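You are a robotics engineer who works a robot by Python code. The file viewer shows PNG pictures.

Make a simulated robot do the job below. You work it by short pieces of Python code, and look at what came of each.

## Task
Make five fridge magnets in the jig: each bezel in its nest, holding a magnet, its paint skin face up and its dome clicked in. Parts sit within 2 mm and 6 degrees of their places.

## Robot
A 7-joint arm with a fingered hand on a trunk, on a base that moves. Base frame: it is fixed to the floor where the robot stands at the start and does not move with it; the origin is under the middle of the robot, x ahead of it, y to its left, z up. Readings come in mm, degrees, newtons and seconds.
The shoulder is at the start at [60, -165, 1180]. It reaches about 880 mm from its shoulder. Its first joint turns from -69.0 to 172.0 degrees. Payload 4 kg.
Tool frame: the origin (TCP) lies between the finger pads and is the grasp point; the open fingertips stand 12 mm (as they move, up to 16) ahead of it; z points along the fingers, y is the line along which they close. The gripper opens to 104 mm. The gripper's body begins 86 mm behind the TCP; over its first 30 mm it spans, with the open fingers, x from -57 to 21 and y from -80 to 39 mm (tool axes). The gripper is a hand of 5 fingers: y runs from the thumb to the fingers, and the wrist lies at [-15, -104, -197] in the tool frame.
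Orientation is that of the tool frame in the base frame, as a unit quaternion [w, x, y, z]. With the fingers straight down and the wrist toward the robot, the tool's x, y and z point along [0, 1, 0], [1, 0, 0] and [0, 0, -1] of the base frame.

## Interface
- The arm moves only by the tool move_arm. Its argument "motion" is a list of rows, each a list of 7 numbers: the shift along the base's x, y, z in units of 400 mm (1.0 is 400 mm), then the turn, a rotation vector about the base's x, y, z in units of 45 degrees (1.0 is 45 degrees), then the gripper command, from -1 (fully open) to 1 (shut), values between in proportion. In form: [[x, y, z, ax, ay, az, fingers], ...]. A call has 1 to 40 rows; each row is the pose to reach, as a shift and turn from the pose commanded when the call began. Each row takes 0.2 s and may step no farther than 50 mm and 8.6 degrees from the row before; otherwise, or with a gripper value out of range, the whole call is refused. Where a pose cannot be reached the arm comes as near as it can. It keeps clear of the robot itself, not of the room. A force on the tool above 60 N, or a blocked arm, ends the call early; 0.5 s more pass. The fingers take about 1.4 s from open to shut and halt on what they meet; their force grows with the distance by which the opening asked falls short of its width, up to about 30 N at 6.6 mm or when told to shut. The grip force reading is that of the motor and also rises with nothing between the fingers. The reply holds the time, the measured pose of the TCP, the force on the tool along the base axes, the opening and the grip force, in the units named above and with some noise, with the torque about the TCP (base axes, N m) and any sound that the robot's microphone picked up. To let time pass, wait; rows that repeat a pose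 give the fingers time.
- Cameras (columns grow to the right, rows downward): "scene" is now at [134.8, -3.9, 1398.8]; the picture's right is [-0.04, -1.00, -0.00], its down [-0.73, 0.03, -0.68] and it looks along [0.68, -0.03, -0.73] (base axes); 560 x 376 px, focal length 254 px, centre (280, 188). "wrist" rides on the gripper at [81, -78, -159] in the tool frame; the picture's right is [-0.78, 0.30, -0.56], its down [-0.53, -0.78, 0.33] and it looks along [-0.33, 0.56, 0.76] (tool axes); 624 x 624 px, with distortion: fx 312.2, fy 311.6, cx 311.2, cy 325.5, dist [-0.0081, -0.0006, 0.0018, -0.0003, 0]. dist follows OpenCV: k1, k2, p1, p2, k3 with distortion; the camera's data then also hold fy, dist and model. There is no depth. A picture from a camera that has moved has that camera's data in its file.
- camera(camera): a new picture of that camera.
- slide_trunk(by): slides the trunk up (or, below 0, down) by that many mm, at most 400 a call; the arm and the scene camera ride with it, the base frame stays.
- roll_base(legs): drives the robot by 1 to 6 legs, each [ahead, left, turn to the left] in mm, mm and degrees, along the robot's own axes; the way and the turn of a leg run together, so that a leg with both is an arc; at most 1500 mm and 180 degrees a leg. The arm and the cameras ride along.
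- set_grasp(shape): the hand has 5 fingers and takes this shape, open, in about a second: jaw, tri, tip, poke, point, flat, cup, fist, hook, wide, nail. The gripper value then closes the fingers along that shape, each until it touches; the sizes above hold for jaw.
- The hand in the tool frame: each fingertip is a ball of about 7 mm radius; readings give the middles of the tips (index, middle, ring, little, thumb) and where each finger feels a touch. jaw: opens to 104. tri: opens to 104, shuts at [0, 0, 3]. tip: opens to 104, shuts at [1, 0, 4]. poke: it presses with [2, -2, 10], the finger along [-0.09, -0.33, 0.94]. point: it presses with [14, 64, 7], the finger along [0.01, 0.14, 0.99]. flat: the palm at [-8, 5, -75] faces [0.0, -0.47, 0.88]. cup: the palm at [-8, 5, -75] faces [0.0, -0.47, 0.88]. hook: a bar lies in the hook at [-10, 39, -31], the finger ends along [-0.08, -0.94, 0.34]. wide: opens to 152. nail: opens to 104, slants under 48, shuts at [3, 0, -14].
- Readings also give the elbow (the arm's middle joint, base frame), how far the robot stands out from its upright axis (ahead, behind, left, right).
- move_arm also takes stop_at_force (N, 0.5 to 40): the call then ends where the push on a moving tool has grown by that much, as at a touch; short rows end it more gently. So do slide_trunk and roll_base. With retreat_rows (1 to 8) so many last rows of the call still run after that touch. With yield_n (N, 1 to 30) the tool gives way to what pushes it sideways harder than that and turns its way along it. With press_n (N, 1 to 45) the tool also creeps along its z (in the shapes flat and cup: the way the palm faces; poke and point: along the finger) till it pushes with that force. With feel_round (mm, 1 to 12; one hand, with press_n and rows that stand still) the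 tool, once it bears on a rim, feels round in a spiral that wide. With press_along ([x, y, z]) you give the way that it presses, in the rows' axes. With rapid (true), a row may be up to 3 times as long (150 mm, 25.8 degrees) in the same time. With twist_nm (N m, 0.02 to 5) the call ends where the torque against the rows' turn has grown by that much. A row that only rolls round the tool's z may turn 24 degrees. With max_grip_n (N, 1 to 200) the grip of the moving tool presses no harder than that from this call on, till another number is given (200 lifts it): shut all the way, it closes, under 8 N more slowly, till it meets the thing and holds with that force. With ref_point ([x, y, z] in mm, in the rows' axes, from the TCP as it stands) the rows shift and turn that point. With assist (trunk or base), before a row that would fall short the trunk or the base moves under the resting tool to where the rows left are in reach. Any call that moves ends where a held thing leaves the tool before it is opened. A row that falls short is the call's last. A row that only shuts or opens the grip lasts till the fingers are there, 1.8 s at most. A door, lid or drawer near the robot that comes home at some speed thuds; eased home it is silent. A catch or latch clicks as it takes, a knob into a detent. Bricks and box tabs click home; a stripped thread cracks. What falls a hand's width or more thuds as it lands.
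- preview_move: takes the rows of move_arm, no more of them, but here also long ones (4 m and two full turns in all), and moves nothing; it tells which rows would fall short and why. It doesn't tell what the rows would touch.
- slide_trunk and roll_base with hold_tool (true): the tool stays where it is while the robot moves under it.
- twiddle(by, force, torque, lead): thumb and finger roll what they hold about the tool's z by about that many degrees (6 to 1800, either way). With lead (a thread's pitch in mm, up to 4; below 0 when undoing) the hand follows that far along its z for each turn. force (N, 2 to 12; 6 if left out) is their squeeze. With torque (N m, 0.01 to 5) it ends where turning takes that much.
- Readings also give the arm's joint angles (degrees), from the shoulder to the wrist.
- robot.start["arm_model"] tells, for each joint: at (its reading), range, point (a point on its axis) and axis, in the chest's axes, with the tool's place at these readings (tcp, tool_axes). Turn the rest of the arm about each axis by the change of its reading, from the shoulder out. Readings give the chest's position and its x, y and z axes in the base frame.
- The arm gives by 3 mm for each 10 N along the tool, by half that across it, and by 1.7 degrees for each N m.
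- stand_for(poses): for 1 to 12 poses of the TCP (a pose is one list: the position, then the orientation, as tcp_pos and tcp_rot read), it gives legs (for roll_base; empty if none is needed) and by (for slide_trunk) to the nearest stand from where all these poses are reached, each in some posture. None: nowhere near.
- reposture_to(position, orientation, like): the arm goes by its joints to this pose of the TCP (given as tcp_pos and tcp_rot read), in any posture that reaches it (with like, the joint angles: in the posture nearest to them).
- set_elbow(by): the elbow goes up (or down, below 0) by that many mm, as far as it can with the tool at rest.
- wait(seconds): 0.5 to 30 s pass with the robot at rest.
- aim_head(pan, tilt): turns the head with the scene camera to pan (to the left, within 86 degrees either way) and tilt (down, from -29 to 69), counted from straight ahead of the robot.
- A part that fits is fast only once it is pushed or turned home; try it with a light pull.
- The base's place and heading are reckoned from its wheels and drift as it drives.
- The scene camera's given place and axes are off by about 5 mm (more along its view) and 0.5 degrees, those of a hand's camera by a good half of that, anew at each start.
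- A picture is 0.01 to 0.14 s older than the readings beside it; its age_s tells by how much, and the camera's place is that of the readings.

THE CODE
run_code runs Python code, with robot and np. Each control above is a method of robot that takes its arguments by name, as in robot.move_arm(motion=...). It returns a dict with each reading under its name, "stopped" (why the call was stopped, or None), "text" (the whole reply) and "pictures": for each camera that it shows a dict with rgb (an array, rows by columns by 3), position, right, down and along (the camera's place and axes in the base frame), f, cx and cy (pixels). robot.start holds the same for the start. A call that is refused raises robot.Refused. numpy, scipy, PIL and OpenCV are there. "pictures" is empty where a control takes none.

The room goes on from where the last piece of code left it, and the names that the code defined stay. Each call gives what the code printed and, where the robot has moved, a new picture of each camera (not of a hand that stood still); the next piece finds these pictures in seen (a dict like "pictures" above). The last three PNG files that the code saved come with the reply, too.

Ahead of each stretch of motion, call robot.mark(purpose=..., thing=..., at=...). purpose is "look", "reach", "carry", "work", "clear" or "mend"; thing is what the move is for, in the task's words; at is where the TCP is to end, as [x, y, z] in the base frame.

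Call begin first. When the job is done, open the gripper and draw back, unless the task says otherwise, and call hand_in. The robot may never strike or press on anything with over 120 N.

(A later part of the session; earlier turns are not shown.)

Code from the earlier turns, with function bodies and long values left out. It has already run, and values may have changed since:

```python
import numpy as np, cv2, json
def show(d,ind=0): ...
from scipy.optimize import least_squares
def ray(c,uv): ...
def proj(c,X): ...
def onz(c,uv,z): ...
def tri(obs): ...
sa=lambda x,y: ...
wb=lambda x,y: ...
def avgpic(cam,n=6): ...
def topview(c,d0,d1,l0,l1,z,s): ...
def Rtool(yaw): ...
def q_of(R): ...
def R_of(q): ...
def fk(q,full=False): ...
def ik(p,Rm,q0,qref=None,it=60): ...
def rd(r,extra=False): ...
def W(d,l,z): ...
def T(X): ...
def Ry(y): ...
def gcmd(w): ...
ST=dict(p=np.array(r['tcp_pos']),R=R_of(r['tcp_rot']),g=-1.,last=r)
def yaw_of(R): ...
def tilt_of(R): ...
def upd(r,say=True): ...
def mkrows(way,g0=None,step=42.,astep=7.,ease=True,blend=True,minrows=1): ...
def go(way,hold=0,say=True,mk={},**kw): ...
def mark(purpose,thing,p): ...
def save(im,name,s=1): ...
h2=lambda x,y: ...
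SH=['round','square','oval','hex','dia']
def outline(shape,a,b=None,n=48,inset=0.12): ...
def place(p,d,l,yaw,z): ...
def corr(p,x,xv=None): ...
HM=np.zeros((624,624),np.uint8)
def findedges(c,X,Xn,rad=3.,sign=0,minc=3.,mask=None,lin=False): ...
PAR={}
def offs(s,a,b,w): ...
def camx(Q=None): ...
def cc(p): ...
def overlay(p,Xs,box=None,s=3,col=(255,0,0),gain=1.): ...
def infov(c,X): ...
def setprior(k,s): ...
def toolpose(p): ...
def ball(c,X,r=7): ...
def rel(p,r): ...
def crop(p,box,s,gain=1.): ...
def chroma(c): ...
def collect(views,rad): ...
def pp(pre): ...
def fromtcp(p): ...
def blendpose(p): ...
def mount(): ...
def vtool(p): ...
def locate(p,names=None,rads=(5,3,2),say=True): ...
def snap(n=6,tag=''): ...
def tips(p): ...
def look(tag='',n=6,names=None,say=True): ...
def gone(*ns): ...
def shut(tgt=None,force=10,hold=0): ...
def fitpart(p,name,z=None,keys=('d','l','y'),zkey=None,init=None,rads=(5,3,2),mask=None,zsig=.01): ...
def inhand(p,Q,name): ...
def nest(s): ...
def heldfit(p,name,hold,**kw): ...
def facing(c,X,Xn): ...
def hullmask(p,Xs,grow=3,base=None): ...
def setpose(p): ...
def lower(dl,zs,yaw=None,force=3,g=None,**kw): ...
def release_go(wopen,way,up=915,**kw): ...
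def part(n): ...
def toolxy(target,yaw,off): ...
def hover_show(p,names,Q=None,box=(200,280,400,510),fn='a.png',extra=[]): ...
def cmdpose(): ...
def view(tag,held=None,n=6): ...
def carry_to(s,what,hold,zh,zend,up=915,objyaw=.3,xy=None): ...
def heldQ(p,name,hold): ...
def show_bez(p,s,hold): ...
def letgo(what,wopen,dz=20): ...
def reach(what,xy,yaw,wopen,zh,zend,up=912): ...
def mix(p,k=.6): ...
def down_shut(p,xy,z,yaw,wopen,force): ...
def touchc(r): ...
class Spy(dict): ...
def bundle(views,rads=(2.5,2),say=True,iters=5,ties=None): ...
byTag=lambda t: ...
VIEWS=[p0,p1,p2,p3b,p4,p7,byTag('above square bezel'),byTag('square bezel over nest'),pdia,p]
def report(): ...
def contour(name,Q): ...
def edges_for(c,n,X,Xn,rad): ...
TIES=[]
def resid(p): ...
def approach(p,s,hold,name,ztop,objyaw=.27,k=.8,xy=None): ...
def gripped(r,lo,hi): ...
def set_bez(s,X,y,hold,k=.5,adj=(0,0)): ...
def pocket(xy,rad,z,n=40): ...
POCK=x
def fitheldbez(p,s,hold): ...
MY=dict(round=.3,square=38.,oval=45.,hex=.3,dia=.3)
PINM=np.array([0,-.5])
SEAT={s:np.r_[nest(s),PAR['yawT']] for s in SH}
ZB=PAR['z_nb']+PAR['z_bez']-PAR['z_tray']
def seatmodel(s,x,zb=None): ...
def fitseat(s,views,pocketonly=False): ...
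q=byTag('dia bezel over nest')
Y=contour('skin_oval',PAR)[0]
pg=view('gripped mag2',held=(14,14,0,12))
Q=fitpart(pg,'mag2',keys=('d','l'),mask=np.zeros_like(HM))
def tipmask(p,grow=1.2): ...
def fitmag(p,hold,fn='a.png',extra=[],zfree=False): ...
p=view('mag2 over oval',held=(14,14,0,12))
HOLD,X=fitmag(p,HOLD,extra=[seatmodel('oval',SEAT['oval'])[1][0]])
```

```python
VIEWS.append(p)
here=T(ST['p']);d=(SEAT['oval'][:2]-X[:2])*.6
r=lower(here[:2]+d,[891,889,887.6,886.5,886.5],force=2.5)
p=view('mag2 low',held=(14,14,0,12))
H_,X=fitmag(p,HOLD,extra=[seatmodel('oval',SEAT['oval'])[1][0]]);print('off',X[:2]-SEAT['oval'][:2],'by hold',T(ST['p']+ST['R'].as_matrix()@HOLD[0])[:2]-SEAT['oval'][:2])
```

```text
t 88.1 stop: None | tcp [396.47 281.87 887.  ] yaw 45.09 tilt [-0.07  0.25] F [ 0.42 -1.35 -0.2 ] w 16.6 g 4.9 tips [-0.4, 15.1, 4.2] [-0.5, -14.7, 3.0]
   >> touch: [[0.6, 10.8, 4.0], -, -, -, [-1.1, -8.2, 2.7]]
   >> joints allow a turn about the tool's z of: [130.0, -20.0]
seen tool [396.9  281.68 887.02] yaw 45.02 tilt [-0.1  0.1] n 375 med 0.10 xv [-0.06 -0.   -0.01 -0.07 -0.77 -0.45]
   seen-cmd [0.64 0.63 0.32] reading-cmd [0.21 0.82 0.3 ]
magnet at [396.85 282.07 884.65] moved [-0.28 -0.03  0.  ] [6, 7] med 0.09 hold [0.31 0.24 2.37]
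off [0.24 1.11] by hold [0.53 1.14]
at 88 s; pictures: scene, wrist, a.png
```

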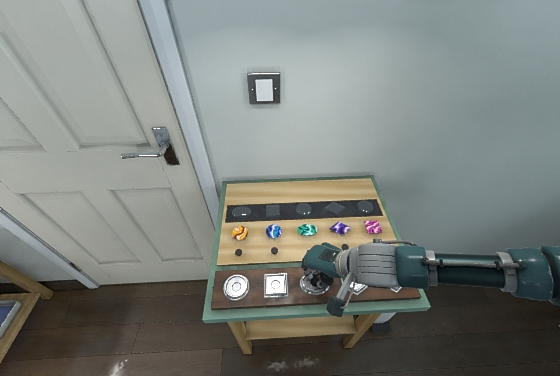

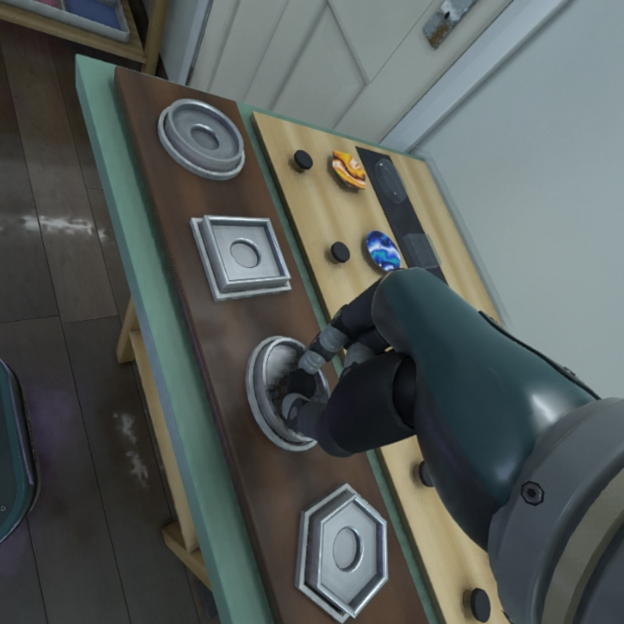

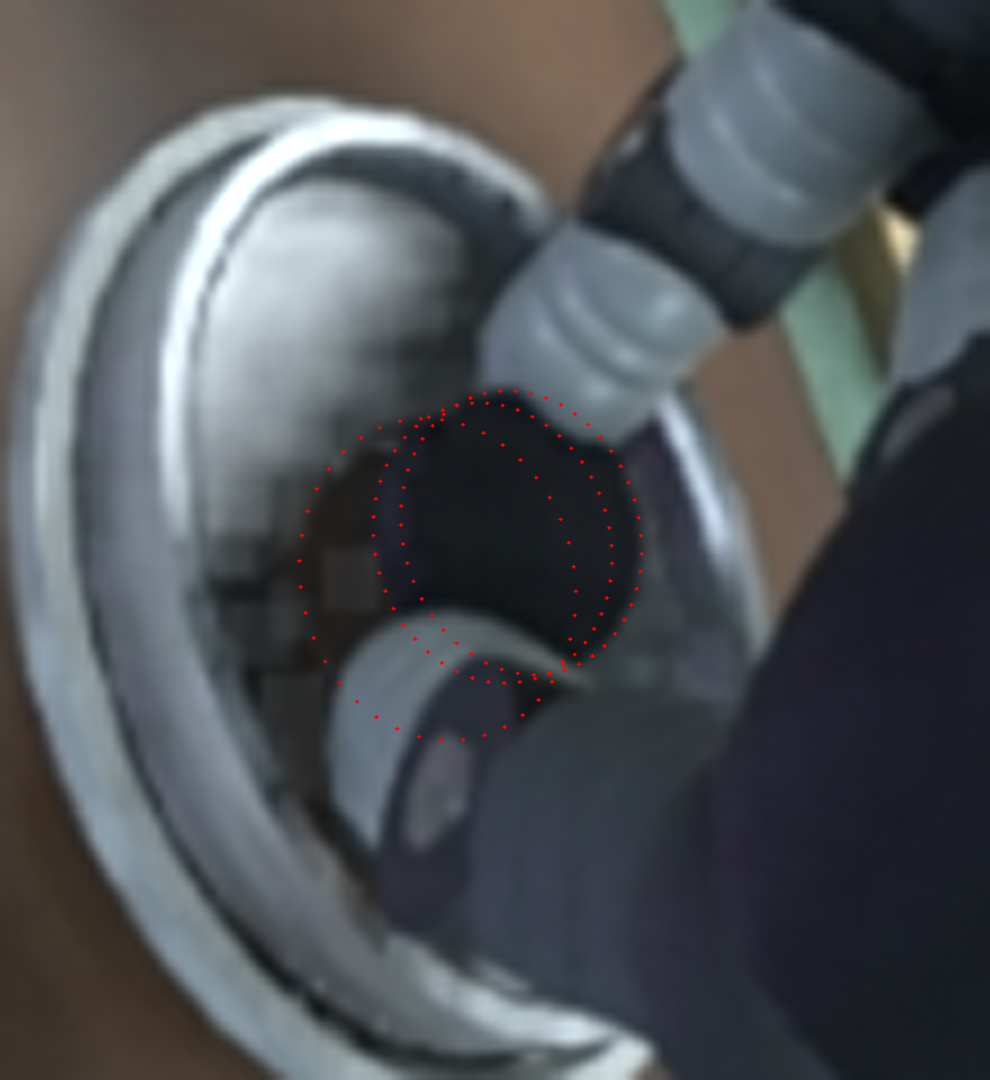

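```python
def offby(p,hold,xy): 
    t,Rm=vtool(p);return T(t+Rm@hold[0])[:2]-xy
HOLD=(np.array([.22,.34,2.37]),HOLD[1])
here=T(ST['p'])
r=lower(here[:2]+[-.2,-.6],[here[2]-.6]*2,force=None)
p=view('mag2 low2',held=(14,14,0,12));o=offby(p,HOLD,SEAT['oval'][:2]);print('off',o)
def drop(what,wopen,dz=16):
    here=T(ST['p']);mark('clear',what,(here[0],here[1],here[2]+dz));g=gcmd(wopen)
    rows=[[0.,0,0,0,0,0,g]]+[[0.,0,float(dz*f/400),0,0,0,g] for f in(.3,1.)]
    r=robot.move_arm(motion=rows);ST['g']=g;return upd(r)
if np.linalg.norm(o)<1.0:
    r=drop('magnet',26)
    p=view('after mag2');X=pocket(SEAT['oval'][:2],9.85,ZB-POCK[1])[0]
    save(overlay(p,[X],box=(225,325,345,455),s=8,gain=1.5),'a.png')
```

```text
t 88.8 stop: None | tcp [395.42 280.82 885.9 ] yaw 45.00 tilt [-0.19  0.26] F [0.19 0.53 0.1 ] w 16.6 g 5.2 tips [-0.4, 15.1, 4.2] [-0.5, -14.7, 3.0]
   >> touch: [[0.0, 10.2, 3.7], -, -, -, [0.2, -9.1, 3.1]]
   >> joints allow a turn about the tool's z of: [130.0, -20.0]
seen tool [396.14 280.57 886.34] yaw 44.98 tilt [-0.12  0.1 ] n 378 med 0.11 xv [-0.04  0.05 -0.05  0.15  0.13 -0.1 ]
   seen-cmd [0.02 0.14 0.24] reading-cmd [-0.7   0.39 -0.2 ]
off [-0.39  0.01]
t 91.4 stop: None | tcp [397.9  279.78 902.  ] yaw 45.00 tilt [-0.19  0.26] F [ 0.39 -0.59 -0.3 ] w 26.5 g 0.0 tips [-0.2, 19.4, 3.9] [-0.7, -21.5, 3.2]
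   >> joints allow a turn about the tool's z of: [120.0, -20.0]
seen tool [397.42 280.65 901.93] yaw 45.00 tilt [-0.13  0.1 ] n 374 med 0.11 xv [-0.07  0.05 -0.04 -0.49 -0.37 -0.14]
   seen-cmd [ 0.88 -0.22 -0.12] reading-cmd [ 1.36 -1.09 -0.05]
at 91 s; pictures: scene, wrist, a.png
```

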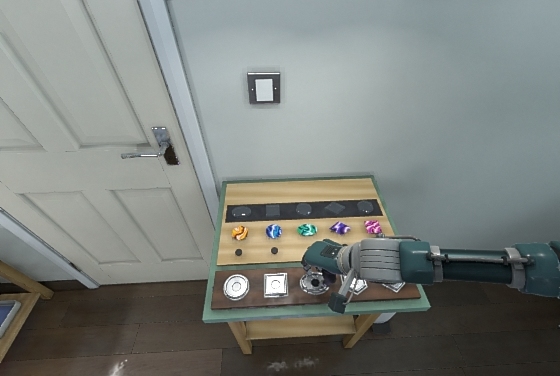

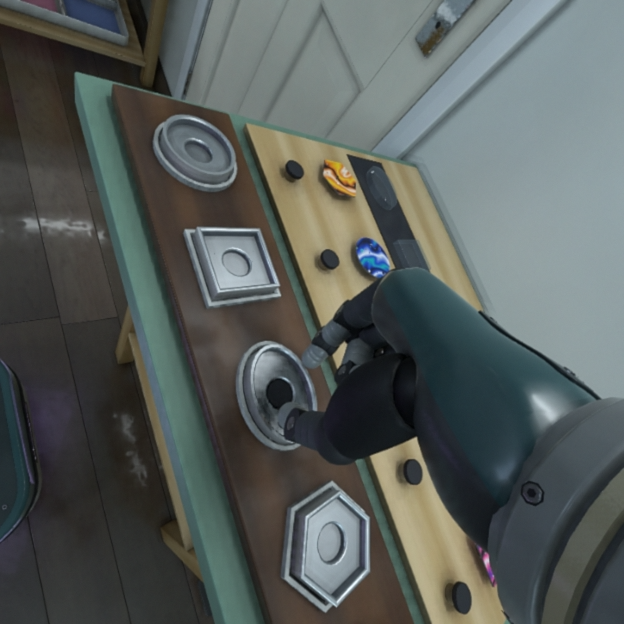

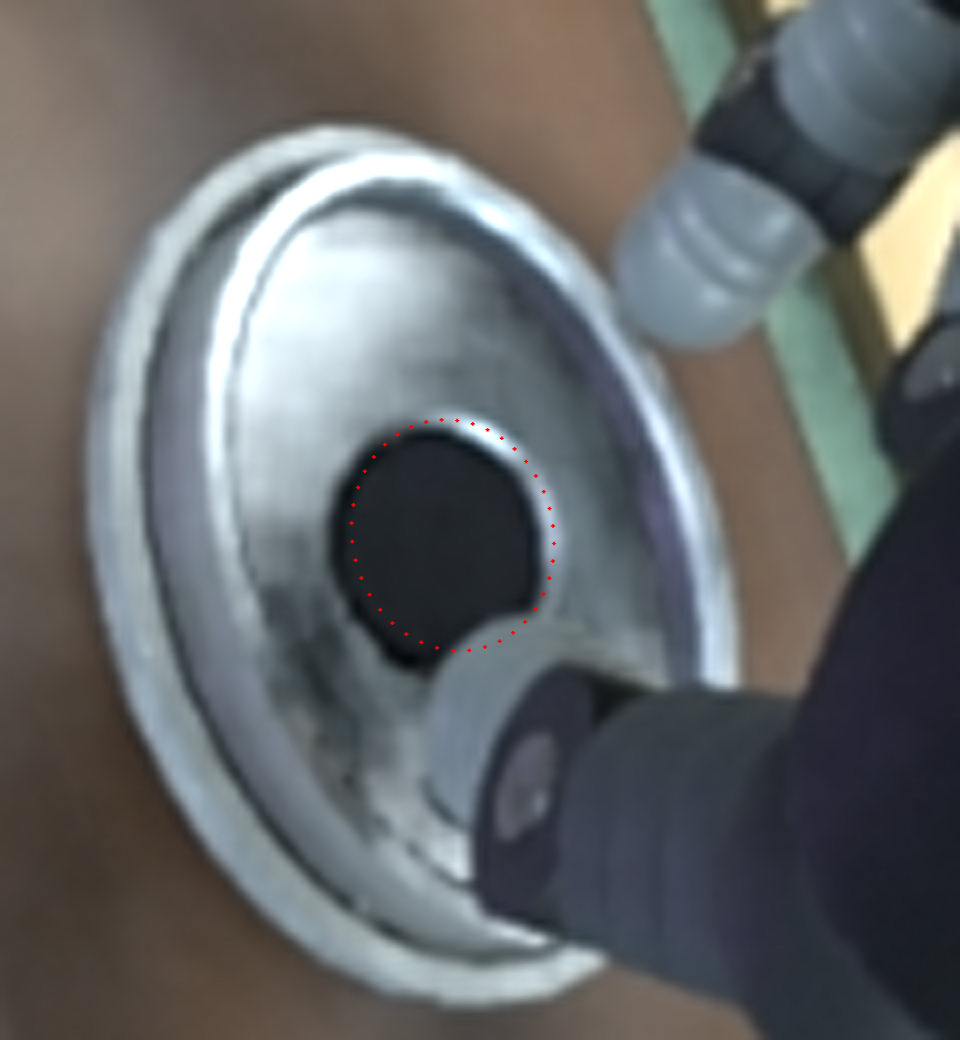

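```python
b=toolxy(part('mag1'),MY['square'],np.zeros(2))
r=reach('magnet for the square bezel',b,MY['square'],33,888,875,up=902)
p=view('above mag1');Q=fitpart(p,'mag1',keys=('d','l'));print(b);VIEWS.append(p)
def floorview(p,s,z,sc=8,half=42):
    n=nest(s);return topview(cc(p),n[0]-half,n[0]+half,n[1]-half,n[1]+half,z,sc)
def magcheck(p,s,fn='a.png'):
    c=cc(p);X=pocket(SEAT[s][:2],9.85,ZB-POCK[1]-.5)[0];u=proj(c,X).mean(0).astype(int)
    box=(max(0,u[0]-50),max(0,u[1]-50),min(624,u[0]+50),min(624,u[1]+50))
    return cv2.resize(overlay(p,[X],box,7,gain=1.3),(700,700))
save(np.hstack([magcheck(p,'oval'),magcheck(p,'square')]),'a.png')
for s in('square','round'): fitseat(s,[p])
fitseat('hex',[byTag('mag2 over oval')])
```

```text
t 92.9 stop: None | tcp [492.84 379.85 886.3 ] yaw 38.29 tilt [ 0.45 -0.1 ] F [-0.29  1.08 -0.5 ] w 32.0 g 0.0 tips [0.9, 22.4, 3.8] [-0.5, -23.0, 2.8]
   >> joints allow a turn about the tool's z of: [140.0, -20.0]
seen tool [493.33 380.06 887.09] yaw 38.14 tilt [ 0.3  -0.29] n 327 med 0.13 xv [-0.14 -0.03  0.    1.15 -1.29  0.13]
   seen-cmd [ 0.5  -0.11 -0.51] reading-cmd [ 0.01 -0.32 -1.3 ]
mag1 fit [492.7  381.07 871.39] n 15 med 0.05
[492.84 381.01]
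Traceback (most recent call last):
  File "code51", line 11, in <module>
    save(np.hstack([magcheck(p,'oval'),magcheck(p,'square')]),'a.png')
                    ~~~~~~~~^^^^^^^^^^
  File "code51", line 10, in magcheck
    return cv2.resize(overlay(p,[X],box,7,gain=1.3),(700,700))
                      ~~~~~~~^^^^^^^^^^^^^^^^^^^^^^
  File "code11", line 90, in overlay
    im=np.clip(cv2.resize(p['rgb'][y0:y1,x0:x1].astype(np.float32),None,fx=s,fy=s,interpolation=cv2.INTER_CUBIC)*gain,0,255).astype(np.uint8).copy()
               ~~~~~~~~~~^^^^^^^^^^^^^^^^^^^^^^^^^^^^^^^^^^^^^^^^^^^^^^^^^^^^^^^^^^^^^^^^^^^^^^^^^^^^^^^^^^^^^^^
cv2.error: OpenCV(4.12.0) /io/opencv/modules/imgproc/src/resize.cpp:4208: error: (-215:Assertion failed) !ssize.empty() in function 'resize'
at 93 s; pictures: scene, wrist
```

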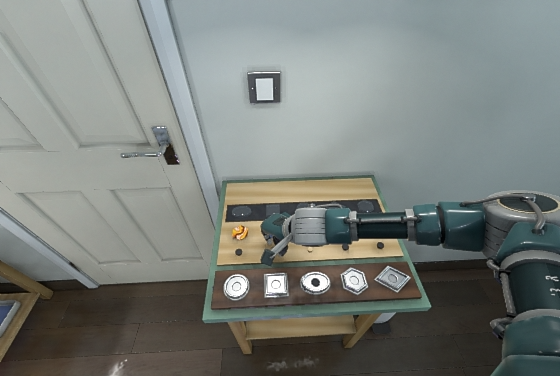

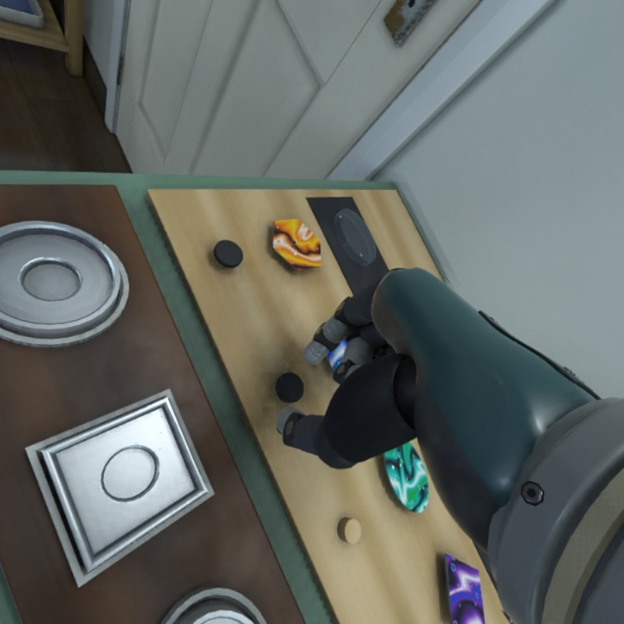

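```python
def magcheck(p,s):
    c=cc(p);X=pocket(SEAT[s][:2],9.85,ZB-POCK[1]-.5)[0];u=np.clip(proj(c,X).mean(0).astype(int),45,579)
    return overlay(p,[X],(u[0]-45,u[1]-45,u[0]+45,u[1]+45),8,gain=1.3)
xs=fitseat('square',[p]);xr=fitseat('round',[p]);xh=fitseat('hex',[byTag('mag2 over oval'),byTag('after mag2')])
SEAT['square']=(xs*2+SEAT['square'])/3;SEAT['round']=(xr+SEAT['round'])/2;SEAT['hex']=xh
def magnet_pick_carry(p,i,s,yaw):
    n='mag%d'%i
    r=down_shut(p,toolxy(part(n),yaw,np.zeros(2)),874.3,yaw,28,5);gone(n)
    pg=view('gripped '+n,held=(14,14,0,12))
    t,Rm=vtool(pg);h=Rm.T@(W(*part(n),PAR['z_mag'])-t);h[:2]=h[:2]*.5
    H,X=fitmag(pg,(h,-yaw+.3),'b.png')
    if not gripped(r,17,23): return None,None,None
    r=carry_to(s,'magnet',H,892,887,up=903,xy=SEAT[s][:2])
    p=view(n+' over '+s,held=(14,14,0,12))
    H2,X=fitmag(p,H,extra=[seatmodel(s,SEAT[s])[1][0]]);o=offby(p,H,SEAT[s][:2]);print('off',X[:2]-SEAT[s][:2],'by hold',o)
    return p,H,o
p,HOLD,o=magnet_pick_carry(p,1,'square',MY['square'])
if p is not None: save(magcheck(p,'oval'),'c.png')
```

```text
square ['above mag1'] off [0.24 0.51] 18 0.09
round ['above mag1'] off [-0.26 -0.79] 20 0.16
hex ['mag2 over oval', 'after mag2'] off [-0.39  0.58] 38 0.09
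t 95.0 stop: None | tcp [493.08 380.74 874.6 ] yaw 37.89 tilt [-0.06  0.25] F [-0.12  0.49  0.1 ] w 18.5 g 4.6 tips [0.2, 14.4, 3.9] [0.0, -15.4, 2.2]
   >> mean force: [-0.04, -0.04, 0.06]
   >> touch: [[0.7, 9.3, 4.6], -, -, -, [1.0, -9.9, 4.0]]
   >> joints allow a turn about the tool's z of: [140.0, -20.0]
seen tool [493.65 381.   874.84] yaw 37.77 tilt [-0.19  0.2 ] n 293 med 0.10 xv [-0.07  0.05  0.05  0.56 -1.12  0.2 ]
   seen-cmd [ 1.4   0.1  -0.01] reading-cmd [ 0.83 -0.16 -0.25]
magnet at [493.24 381.   871.39] moved [ 0.   -0.01  0.  ] [6, 12] med 0.09 hold [ 0.23 -0.32  3.45]
t 96.4 stop: None | tcp [397.44 380.66 891.8 ] yaw 37.89 tilt [0.05 0.22] F [ 0.33  0.71 -0.3 ] w 16.7 g 4.7 tips [0.2, 14.4, 3.9] [-0.2, -16.0, 3.4]
   >> touch: [[-0.4, 9.2, 3.5], -, -, -, [-0.4, -9.9, 4.4]]
   >> joints allow a turn about the tool's z of: [70.0, -40.0]
seen tool [397.24 380.94 891.5 ] yaw 37.74 tilt [-0.04  0.19] n 296 med 0.10 xv [-0.07  0.01  0.08  0.07 -0.41 -0.31]
   seen-cmd [ 0.86 -0.29 -0.65] reading-cmd [ 1.06 -0.56 -0.35]
magnet at [396.37 380.8  888.05] moved [-0.47 -0.14  0.  ] [9, 5] med 0.25 hold [ 0.41 -0.78  3.45]
off [ 0.54 -0.16] by hold [ 1.01 -0.02]
at 96 s; pictures: scene, wrist, b.png, a.png, c.png
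```

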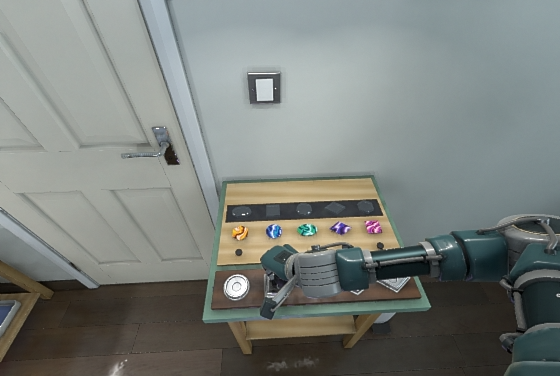

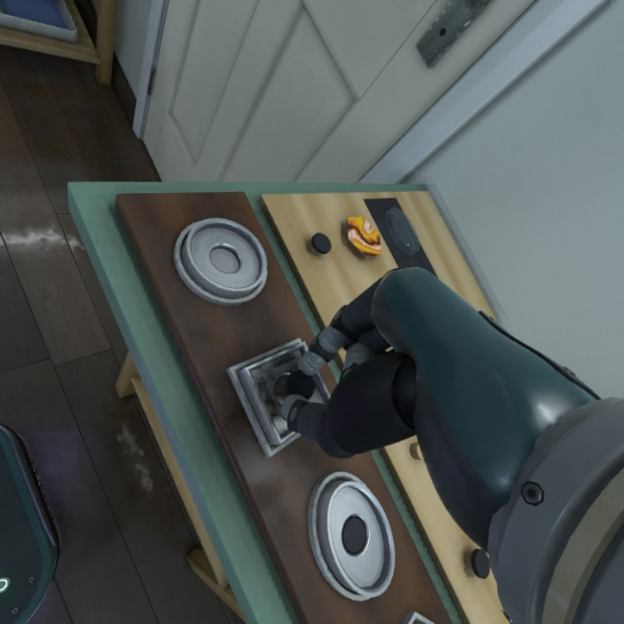

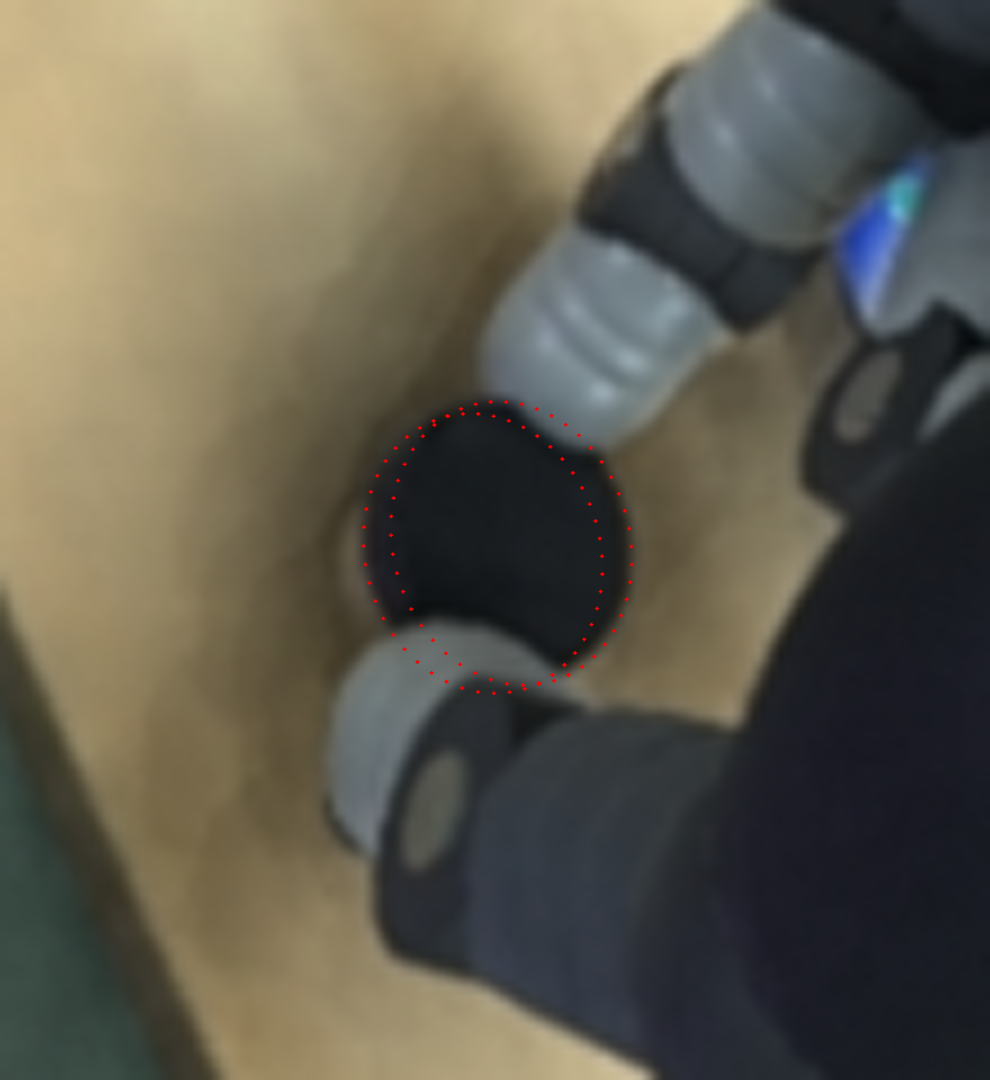

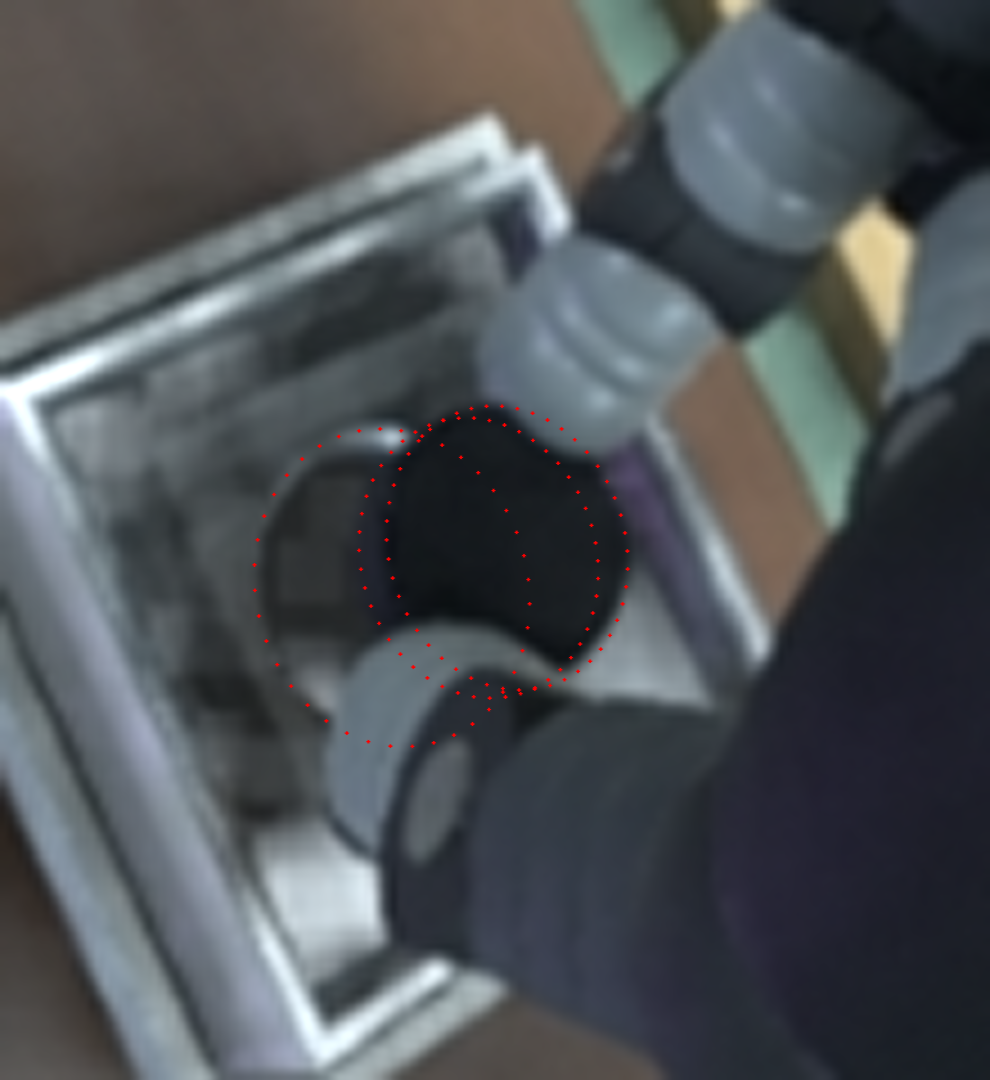

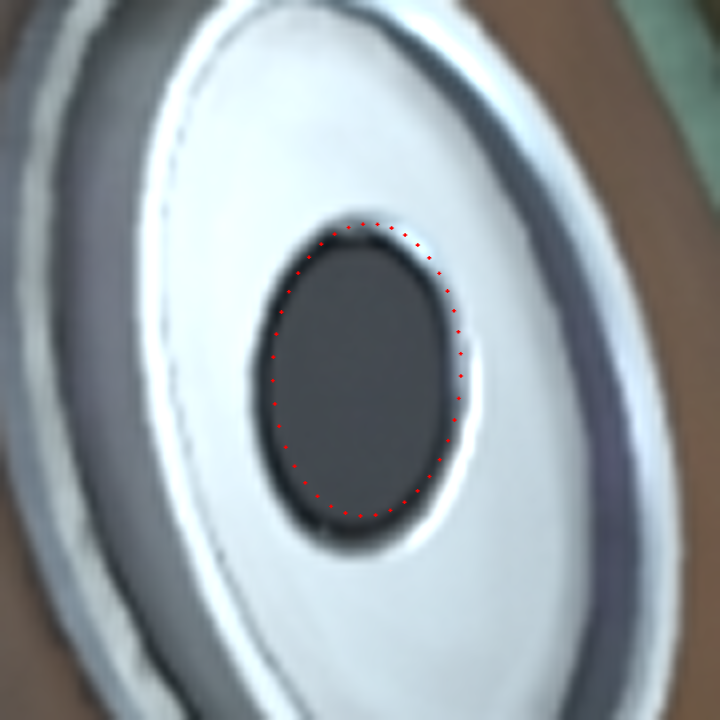

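```python
def magnet_set(p,s,H,o,zrel,k=.5,tol=.95):
    xy=SEAT[s][:2];here=T(ST['p']);zs=list(np.linspace(here[2],zrel,4)[1:])+[zrel]
    r=lower(here[:2]-o*k,zs,force=2.5)
    p=view('mag low '+s,held=(14,14,0,12));o=offby(p,H,xy);print('off',o)
    if np.linalg.norm(o)>tol:
        here=T(ST['p']);r=lower(here[:2]-o*.55,[here[2]-.3]*2,force=None)
        p=view('mag low2 '+s,held=(14,14,0,12));o=offby(p,H,xy);print('off',o)
    if np.linalg.norm(o)<tol+.15:
        r=drop('magnet',25);p=view('after mag '+s);save(magcheck(p,s),'a.png');return True
    fitmag(p,H,extra=[seatmodel(s,SEAT[s])[1][0]]);return False
HOLD=(np.array([.3,-.55,3.45]),HOLD[1]);o=offby(p,HOLD,SEAT['square'][:2])
ok=magnet_set(p,'square',HOLD,o,886.3)
```

```text
t 97.8 stop: stopped in row 4: the held thing left the tool; the commanded pose is now the measured one | tcp [395.74 380.74 887.5 ] yaw 37.89 tilt [-0.06  0.25] F [-0.54 -0.26 -0.1 ] w 7.2 g 0.1 tips [0.4, 10.3, 3.8] [0.1, -9.7, 3.2]
   >> joints allow a turn about the tool's z of: [70.0, -40.0]
   >> stopped in row 4: the held thing left the tool; the commanded pose is now the measured one
seen tool [395.68 381.13 886.88] yaw 37.78 tilt [-0.17  0.17] n 296 med 0.10 xv [-0.09 -0.02  0.01  0.41 -0.23 -0.03]
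   seen-cmd [0.9  0.54 0.08] reading-cmd [0.96 0.15 0.7 ]
off [-0.78  0.08]
t 99.3 stop: None | tcp [396.66 381.84 902.1 ] yaw 37.96 tilt [-0.03  0.36] F [ 0.27 -0.1  -0.8 ] w 24.1 g 0.0 tips [-0.3, 19.8, 4.2] [-0.5, -20.1, 3.3]
   >> joints allow a turn about the tool's z of: [110.0, -40.0]
seen tool [395.76 381.39 902.61] yaw 37.86 tilt [-0.13  0.24] n 313 med 0.10 xv [-0.07 -0.01 -0.05 -0.66 -0.13 -0.16]
   seen-cmd [ 0.4   0.16 -0.45] reading-cmd [ 1.3   0.61 -0.95]
at 99 s; pictures: scene, wrist, a.png
```

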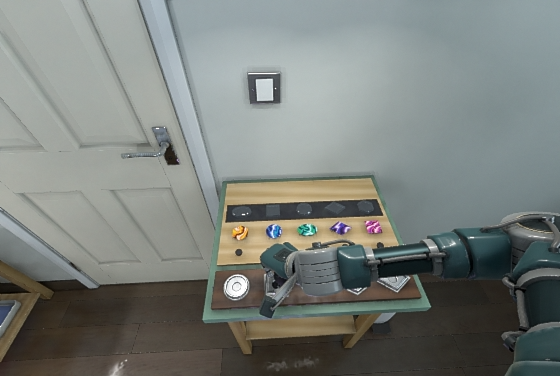

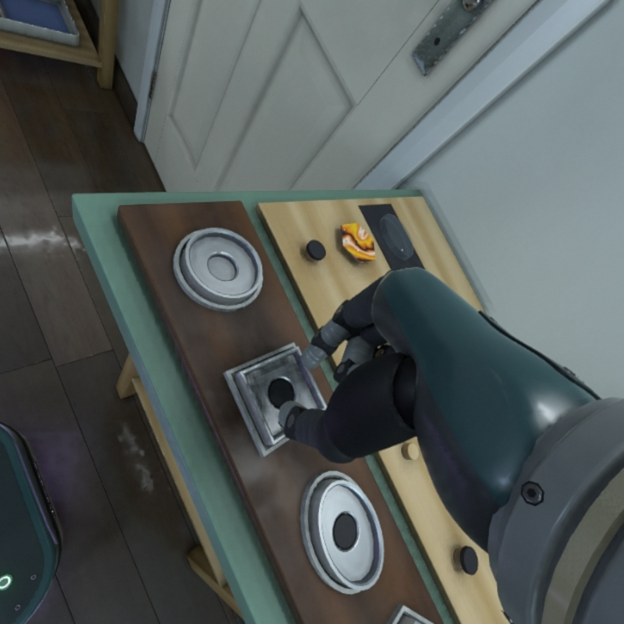

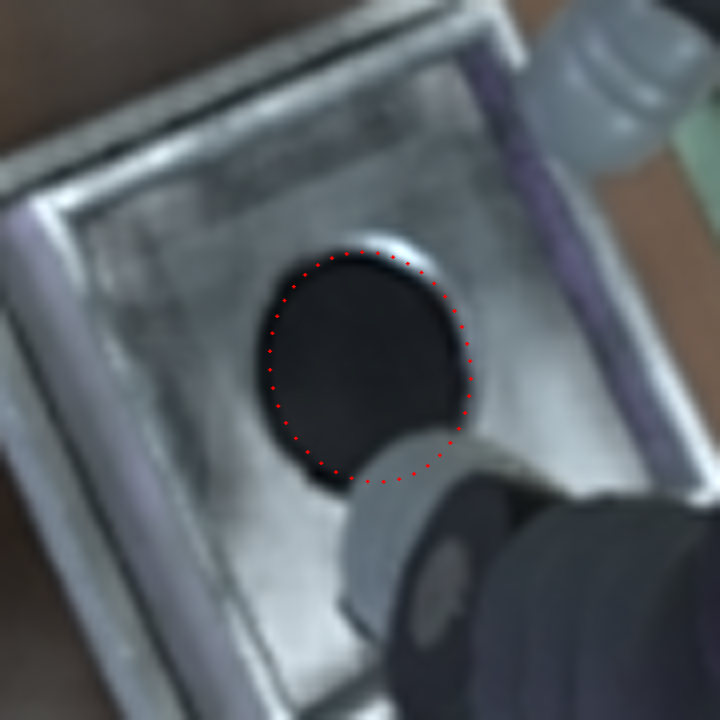

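```python
MY['round']=25.
b=toolxy(part('mag0'),MY['round'],np.zeros(2))
r=reach('magnet for the round bezel',b,MY['round'],33,888,874,up=902)
p=view('above mag0');Q=fitpart(p,'mag0',keys=('d','l'));print(b);VIEWS.append(p)
xr=fitseat('round',[p])
q=byTag('mag low square');save(overlay(q,[pocket(SEAT['square'][:2],9.85,ZB-POCK[1]-.5)[0]],box=(245,325,355,445),s=8,gain=1.5),'a.png')
```

```text
t 100.8 stop: None | tcp [492.79 480.81 886.5 ] yaw 25.14 tilt [-0.04 -0.11] F [0.19 0.53 0.4 ] w 31.6 g 0.2 tips [0.8, 22.3, 3.6] [0.3, -24.0, 2.9]
   >> joints allow a turn about the tool's z of: [130.0, -40.0]
seen tool [492.7  481.15 887.6 ] yaw 25.12 tilt [-0.17 -0.13] n 198 med 0.10 xv [-0.09 -0.01 -0.01  0.89 -0.55  0.05]
   seen-cmd [-0.51  0.85  0.06] reading-cmd [-0.42  0.52 -1.05]
mag0 fit [492.32 481.06 871.39] n 14 med 0.07
[492.39 481.  ]
round ['above mag0'] off [-0.17 -0.12] 20 0.15
at 101 s; pictures: scene, wrist, a.png
```

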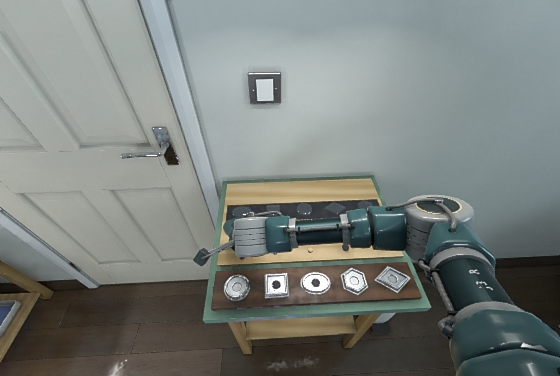

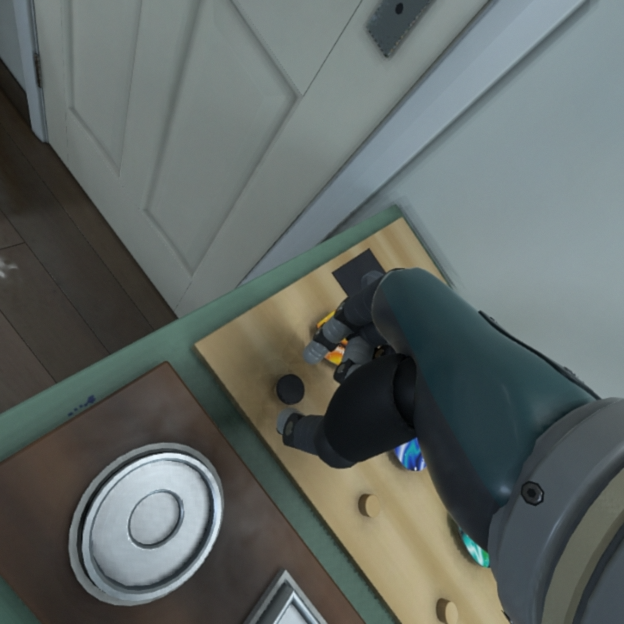

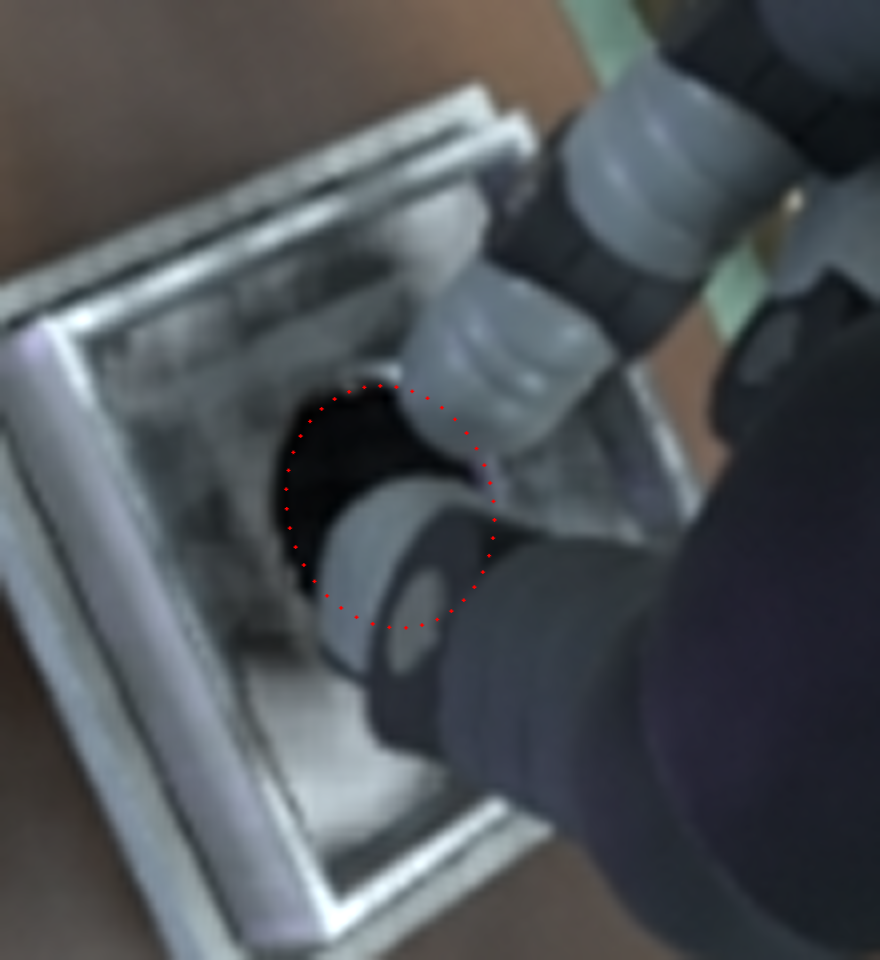

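```python
SEAT['round']=(xr+SEAT['round'])/2
def magnet_pick_carry(p,i,s,yaw):
    n='mag%d'%i
    r=down_shut(p,toolxy(part(n),yaw,np.zeros(2)),873.2,yaw,28,6);gone(n)
    pg=view('gripped '+n,held=(14,14,0,12))
    t,Rm=vtool(pg);h=Rm.T@(W(*part(n),PAR['z_mag'])-t);h[:2]=h[:2]*.5
    H,X=fitmag(pg,(h,-yaw+.3),'b.png')
    if not gripped(r,17,23): return None,None,None
    r=carry_to(s,'magnet',H,891,887,up=903,xy=SEAT[s][:2])
    p=view(n+' over '+s,held=(14,14,0,12))
    H2,X=fitmag(p,H,extra=[seatmodel(s,SEAT[s])[1][0]]);o=offby(p,H,SEAT[s][:2]);print('off',X[:2]-SEAT[s][:2],'by hold',o)
    return p,H,o
p,HOLD,o=magnet_pick_carry(p,0,'round',MY['round'])
if p is not None: save(magcheck(p,'square'),'c.png')
```

```text
t 103.1 stop: None | tcp [492.02 480.34 874.3 ] yaw 25.14 tilt [-0.04 -0.11] F [-0.28 -0.35  0.2 ] w 13.7 g 6.2 tips [-0.1, 13.1, 4.2] [-0.1, -16.1, 3.2]
   >> mean force: [-0.03, 0.13, 0.18]
   >> touch: [[1.0, 8.6, 4.4], -, -, -, [0.1, -11.3, 3.2]]
   >> joints allow a turn about the tool's z of: [130.0, -40.0]
seen tool [492.33 481.11 873.6 ] yaw 25.13 tilt [-0.14 -0.05] n 188 med 0.09 xv [-0.06 -0.07  0.02 -0.1  -0.4   0.34]
   seen-cmd [-0.21 -0.02 -0.  ] reading-cmd [-0.52 -0.79  0.7 ]
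magnet at [491.71 480.57 871.39] moved [-0.64 -0.48  0.  ] [5, 13] med 0.09 hold [-0.23 -0.78  2.2 ]
t 104.5 stop: None | tcp [394.62 479.54 890.5 ] yaw 24.65 tilt [-0.07  0.15] F [-0.17  0.59  0.1 ] w 14.2 g 6.2 tips [0.8, 12.8, 4.0] [-0.1, -16.1, 3.2]
   >> touch: [[1.9, 9.4, 3.9], -, -, -, [0.4, -10.7, 2.9]]
   >> joints allow a turn about the tool's z of: [100.0, -60.0]
seen tool [394.81 479.86 891.14] yaw 24.61 tilt [-0.01  0.05] n 192 med 0.08 xv [-0.04  0.09 -0.    0.19 -0.18  0.17]
   seen-cmd [-0.48 -0.69  0.34] reading-cmd [-0.68 -1.01 -0.3 ]
magnet at [393.75 479.72 888.93] moved [-0.45  0.39  0.  ] [5, 7] med 0.18 hold [ 0.32 -1.02  2.21]
off [-1.27 -0.4 ] by hold [-0.82 -0.79]
at 105 s; pictures: scene, wrist, b.png, a.png, c.png
```

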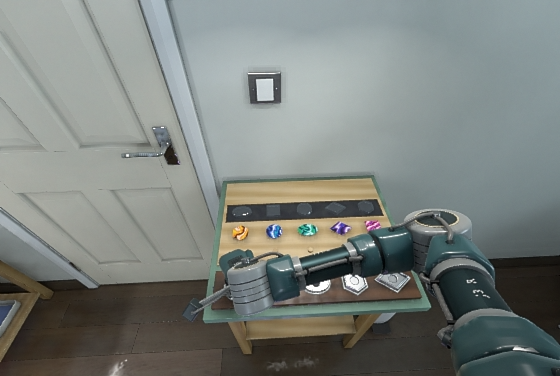

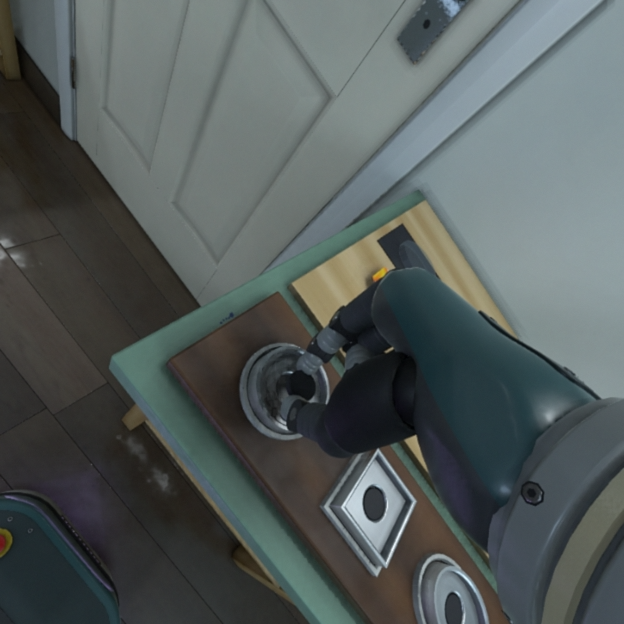

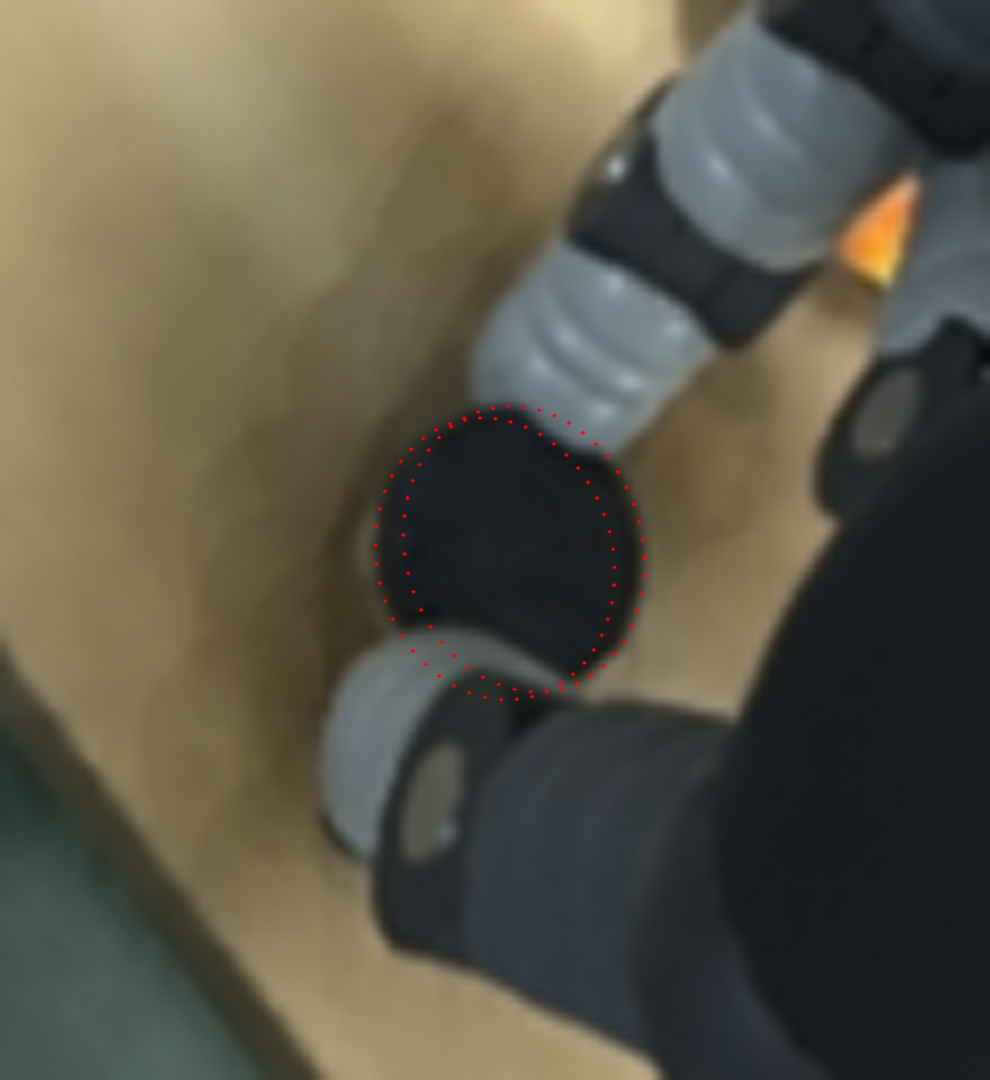

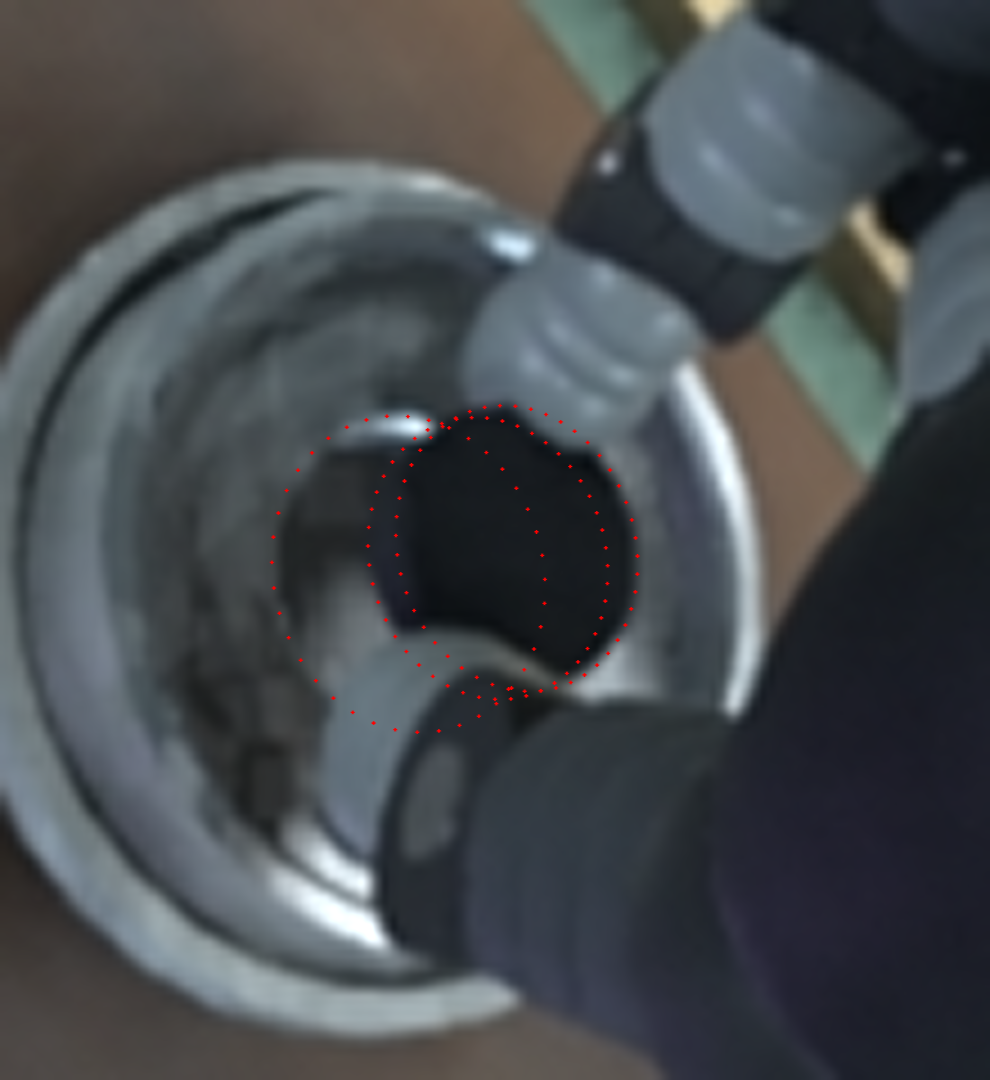

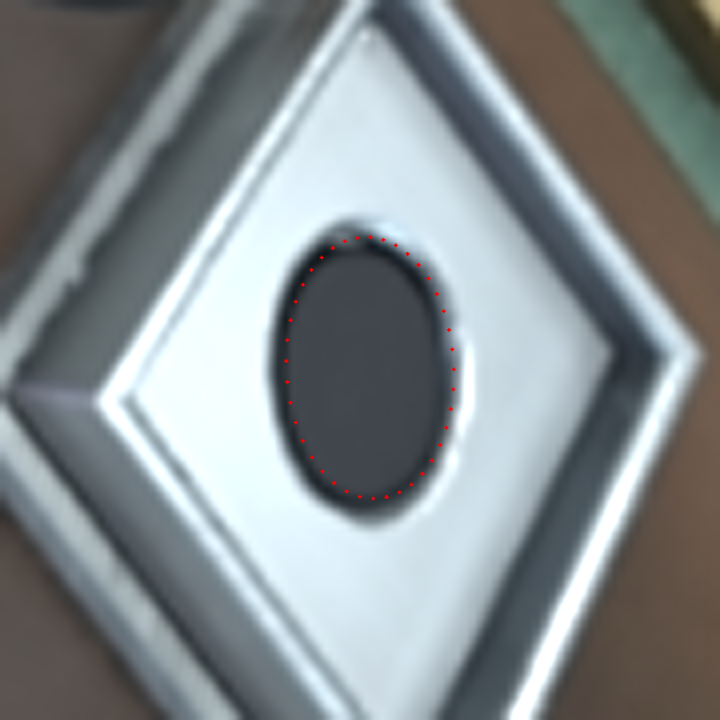

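```python
def magnet_set(p,s,H,o,zrel,k=.5,tol=1.0):
    xy=SEAT[s][:2];here=T(ST['p']);zs=list(np.linspace(here[2],zrel,4)[1:])
    r=lower(here[:2]-o*k,zs+[zrel],force=None)
    p=view('mag low '+s,held=(14,14,0,12));o=offby(p,H,xy);print('off',o)
    if np.linalg.norm(o)>tol and gripped(r,17,23):
        here=T(ST['p']);r=lower(here[:2]-o*.55,[here[2]-.2]*2,force=None)
        p=view('mag low2 '+s,held=(14,14,0,12));o=offby(p,H,xy);print('off',o)
    if np.linalg.norm(o)<tol+.15:
        r=drop('magnet',25);p=view('after mag '+s);save(magcheck(p,s),'a.png');return True
    fitmag(p,H,extra=[seatmodel(s,SEAT[s])[1][0]]);return False
HOLD=(np.array([.3,-.9,2.2]),HOLD[1]);o=offby(p,HOLD,SEAT['round'][:2])
ok=magnet_set(p,'round',HOLD,o,886.5)
```

```text
t 105.8 stop: None | tcp [395.61 480.01 886.  ] yaw 24.81 tilt [0.4 0.1] F [ 0.23  0.22 -0.1 ] w 12.6 g 5.7 tips [-0.4, 14.5, 4.8] [2.0, -16.8, 3.4]
   >> touch: [[0.9, 8.3, 3.9], -, -, -, [-0.3, -9.4, 3.1]]
   >> joints allow a turn about the tool's z of: [100.0, -60.0]
seen tool [396.27 480.29 886.45] yaw 24.65 tilt [0.37 0.06] n 191 med 0.07 xv [-0.04  0.06  0.02  0.41 -0.56  0.29]
   seen-cmd [ 0.24 -0.03 -0.26] reading-cmd [-0.43 -0.31 -0.71]
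off [0.32 0.06]
t 107.5 stop: None | tcp [395.54 480.86 901.3 ] yaw 24.81 tilt [0.4 0.1] F [-0.86 -0.29 -0.5 ] w 24.5 g 0.1 tips [0.1, 20.0, 3.7] [0.1, -20.9, 2.6]
   >> joints allow a turn about the tool's z of: [90.0, -60.0]
seen tool [395.43 480.77 901.86] yaw 24.66 tilt [0.42 0.1 ] n 183 med 0.08 xv [-0.01  0.12  0.08  0.18 -0.24 -0.56]
   seen-cmd [-0.35  0.35  0.11] reading-cmd [-0.24  0.44 -0.45]
at 108 s; pictures: scene, wrist, a.png
```

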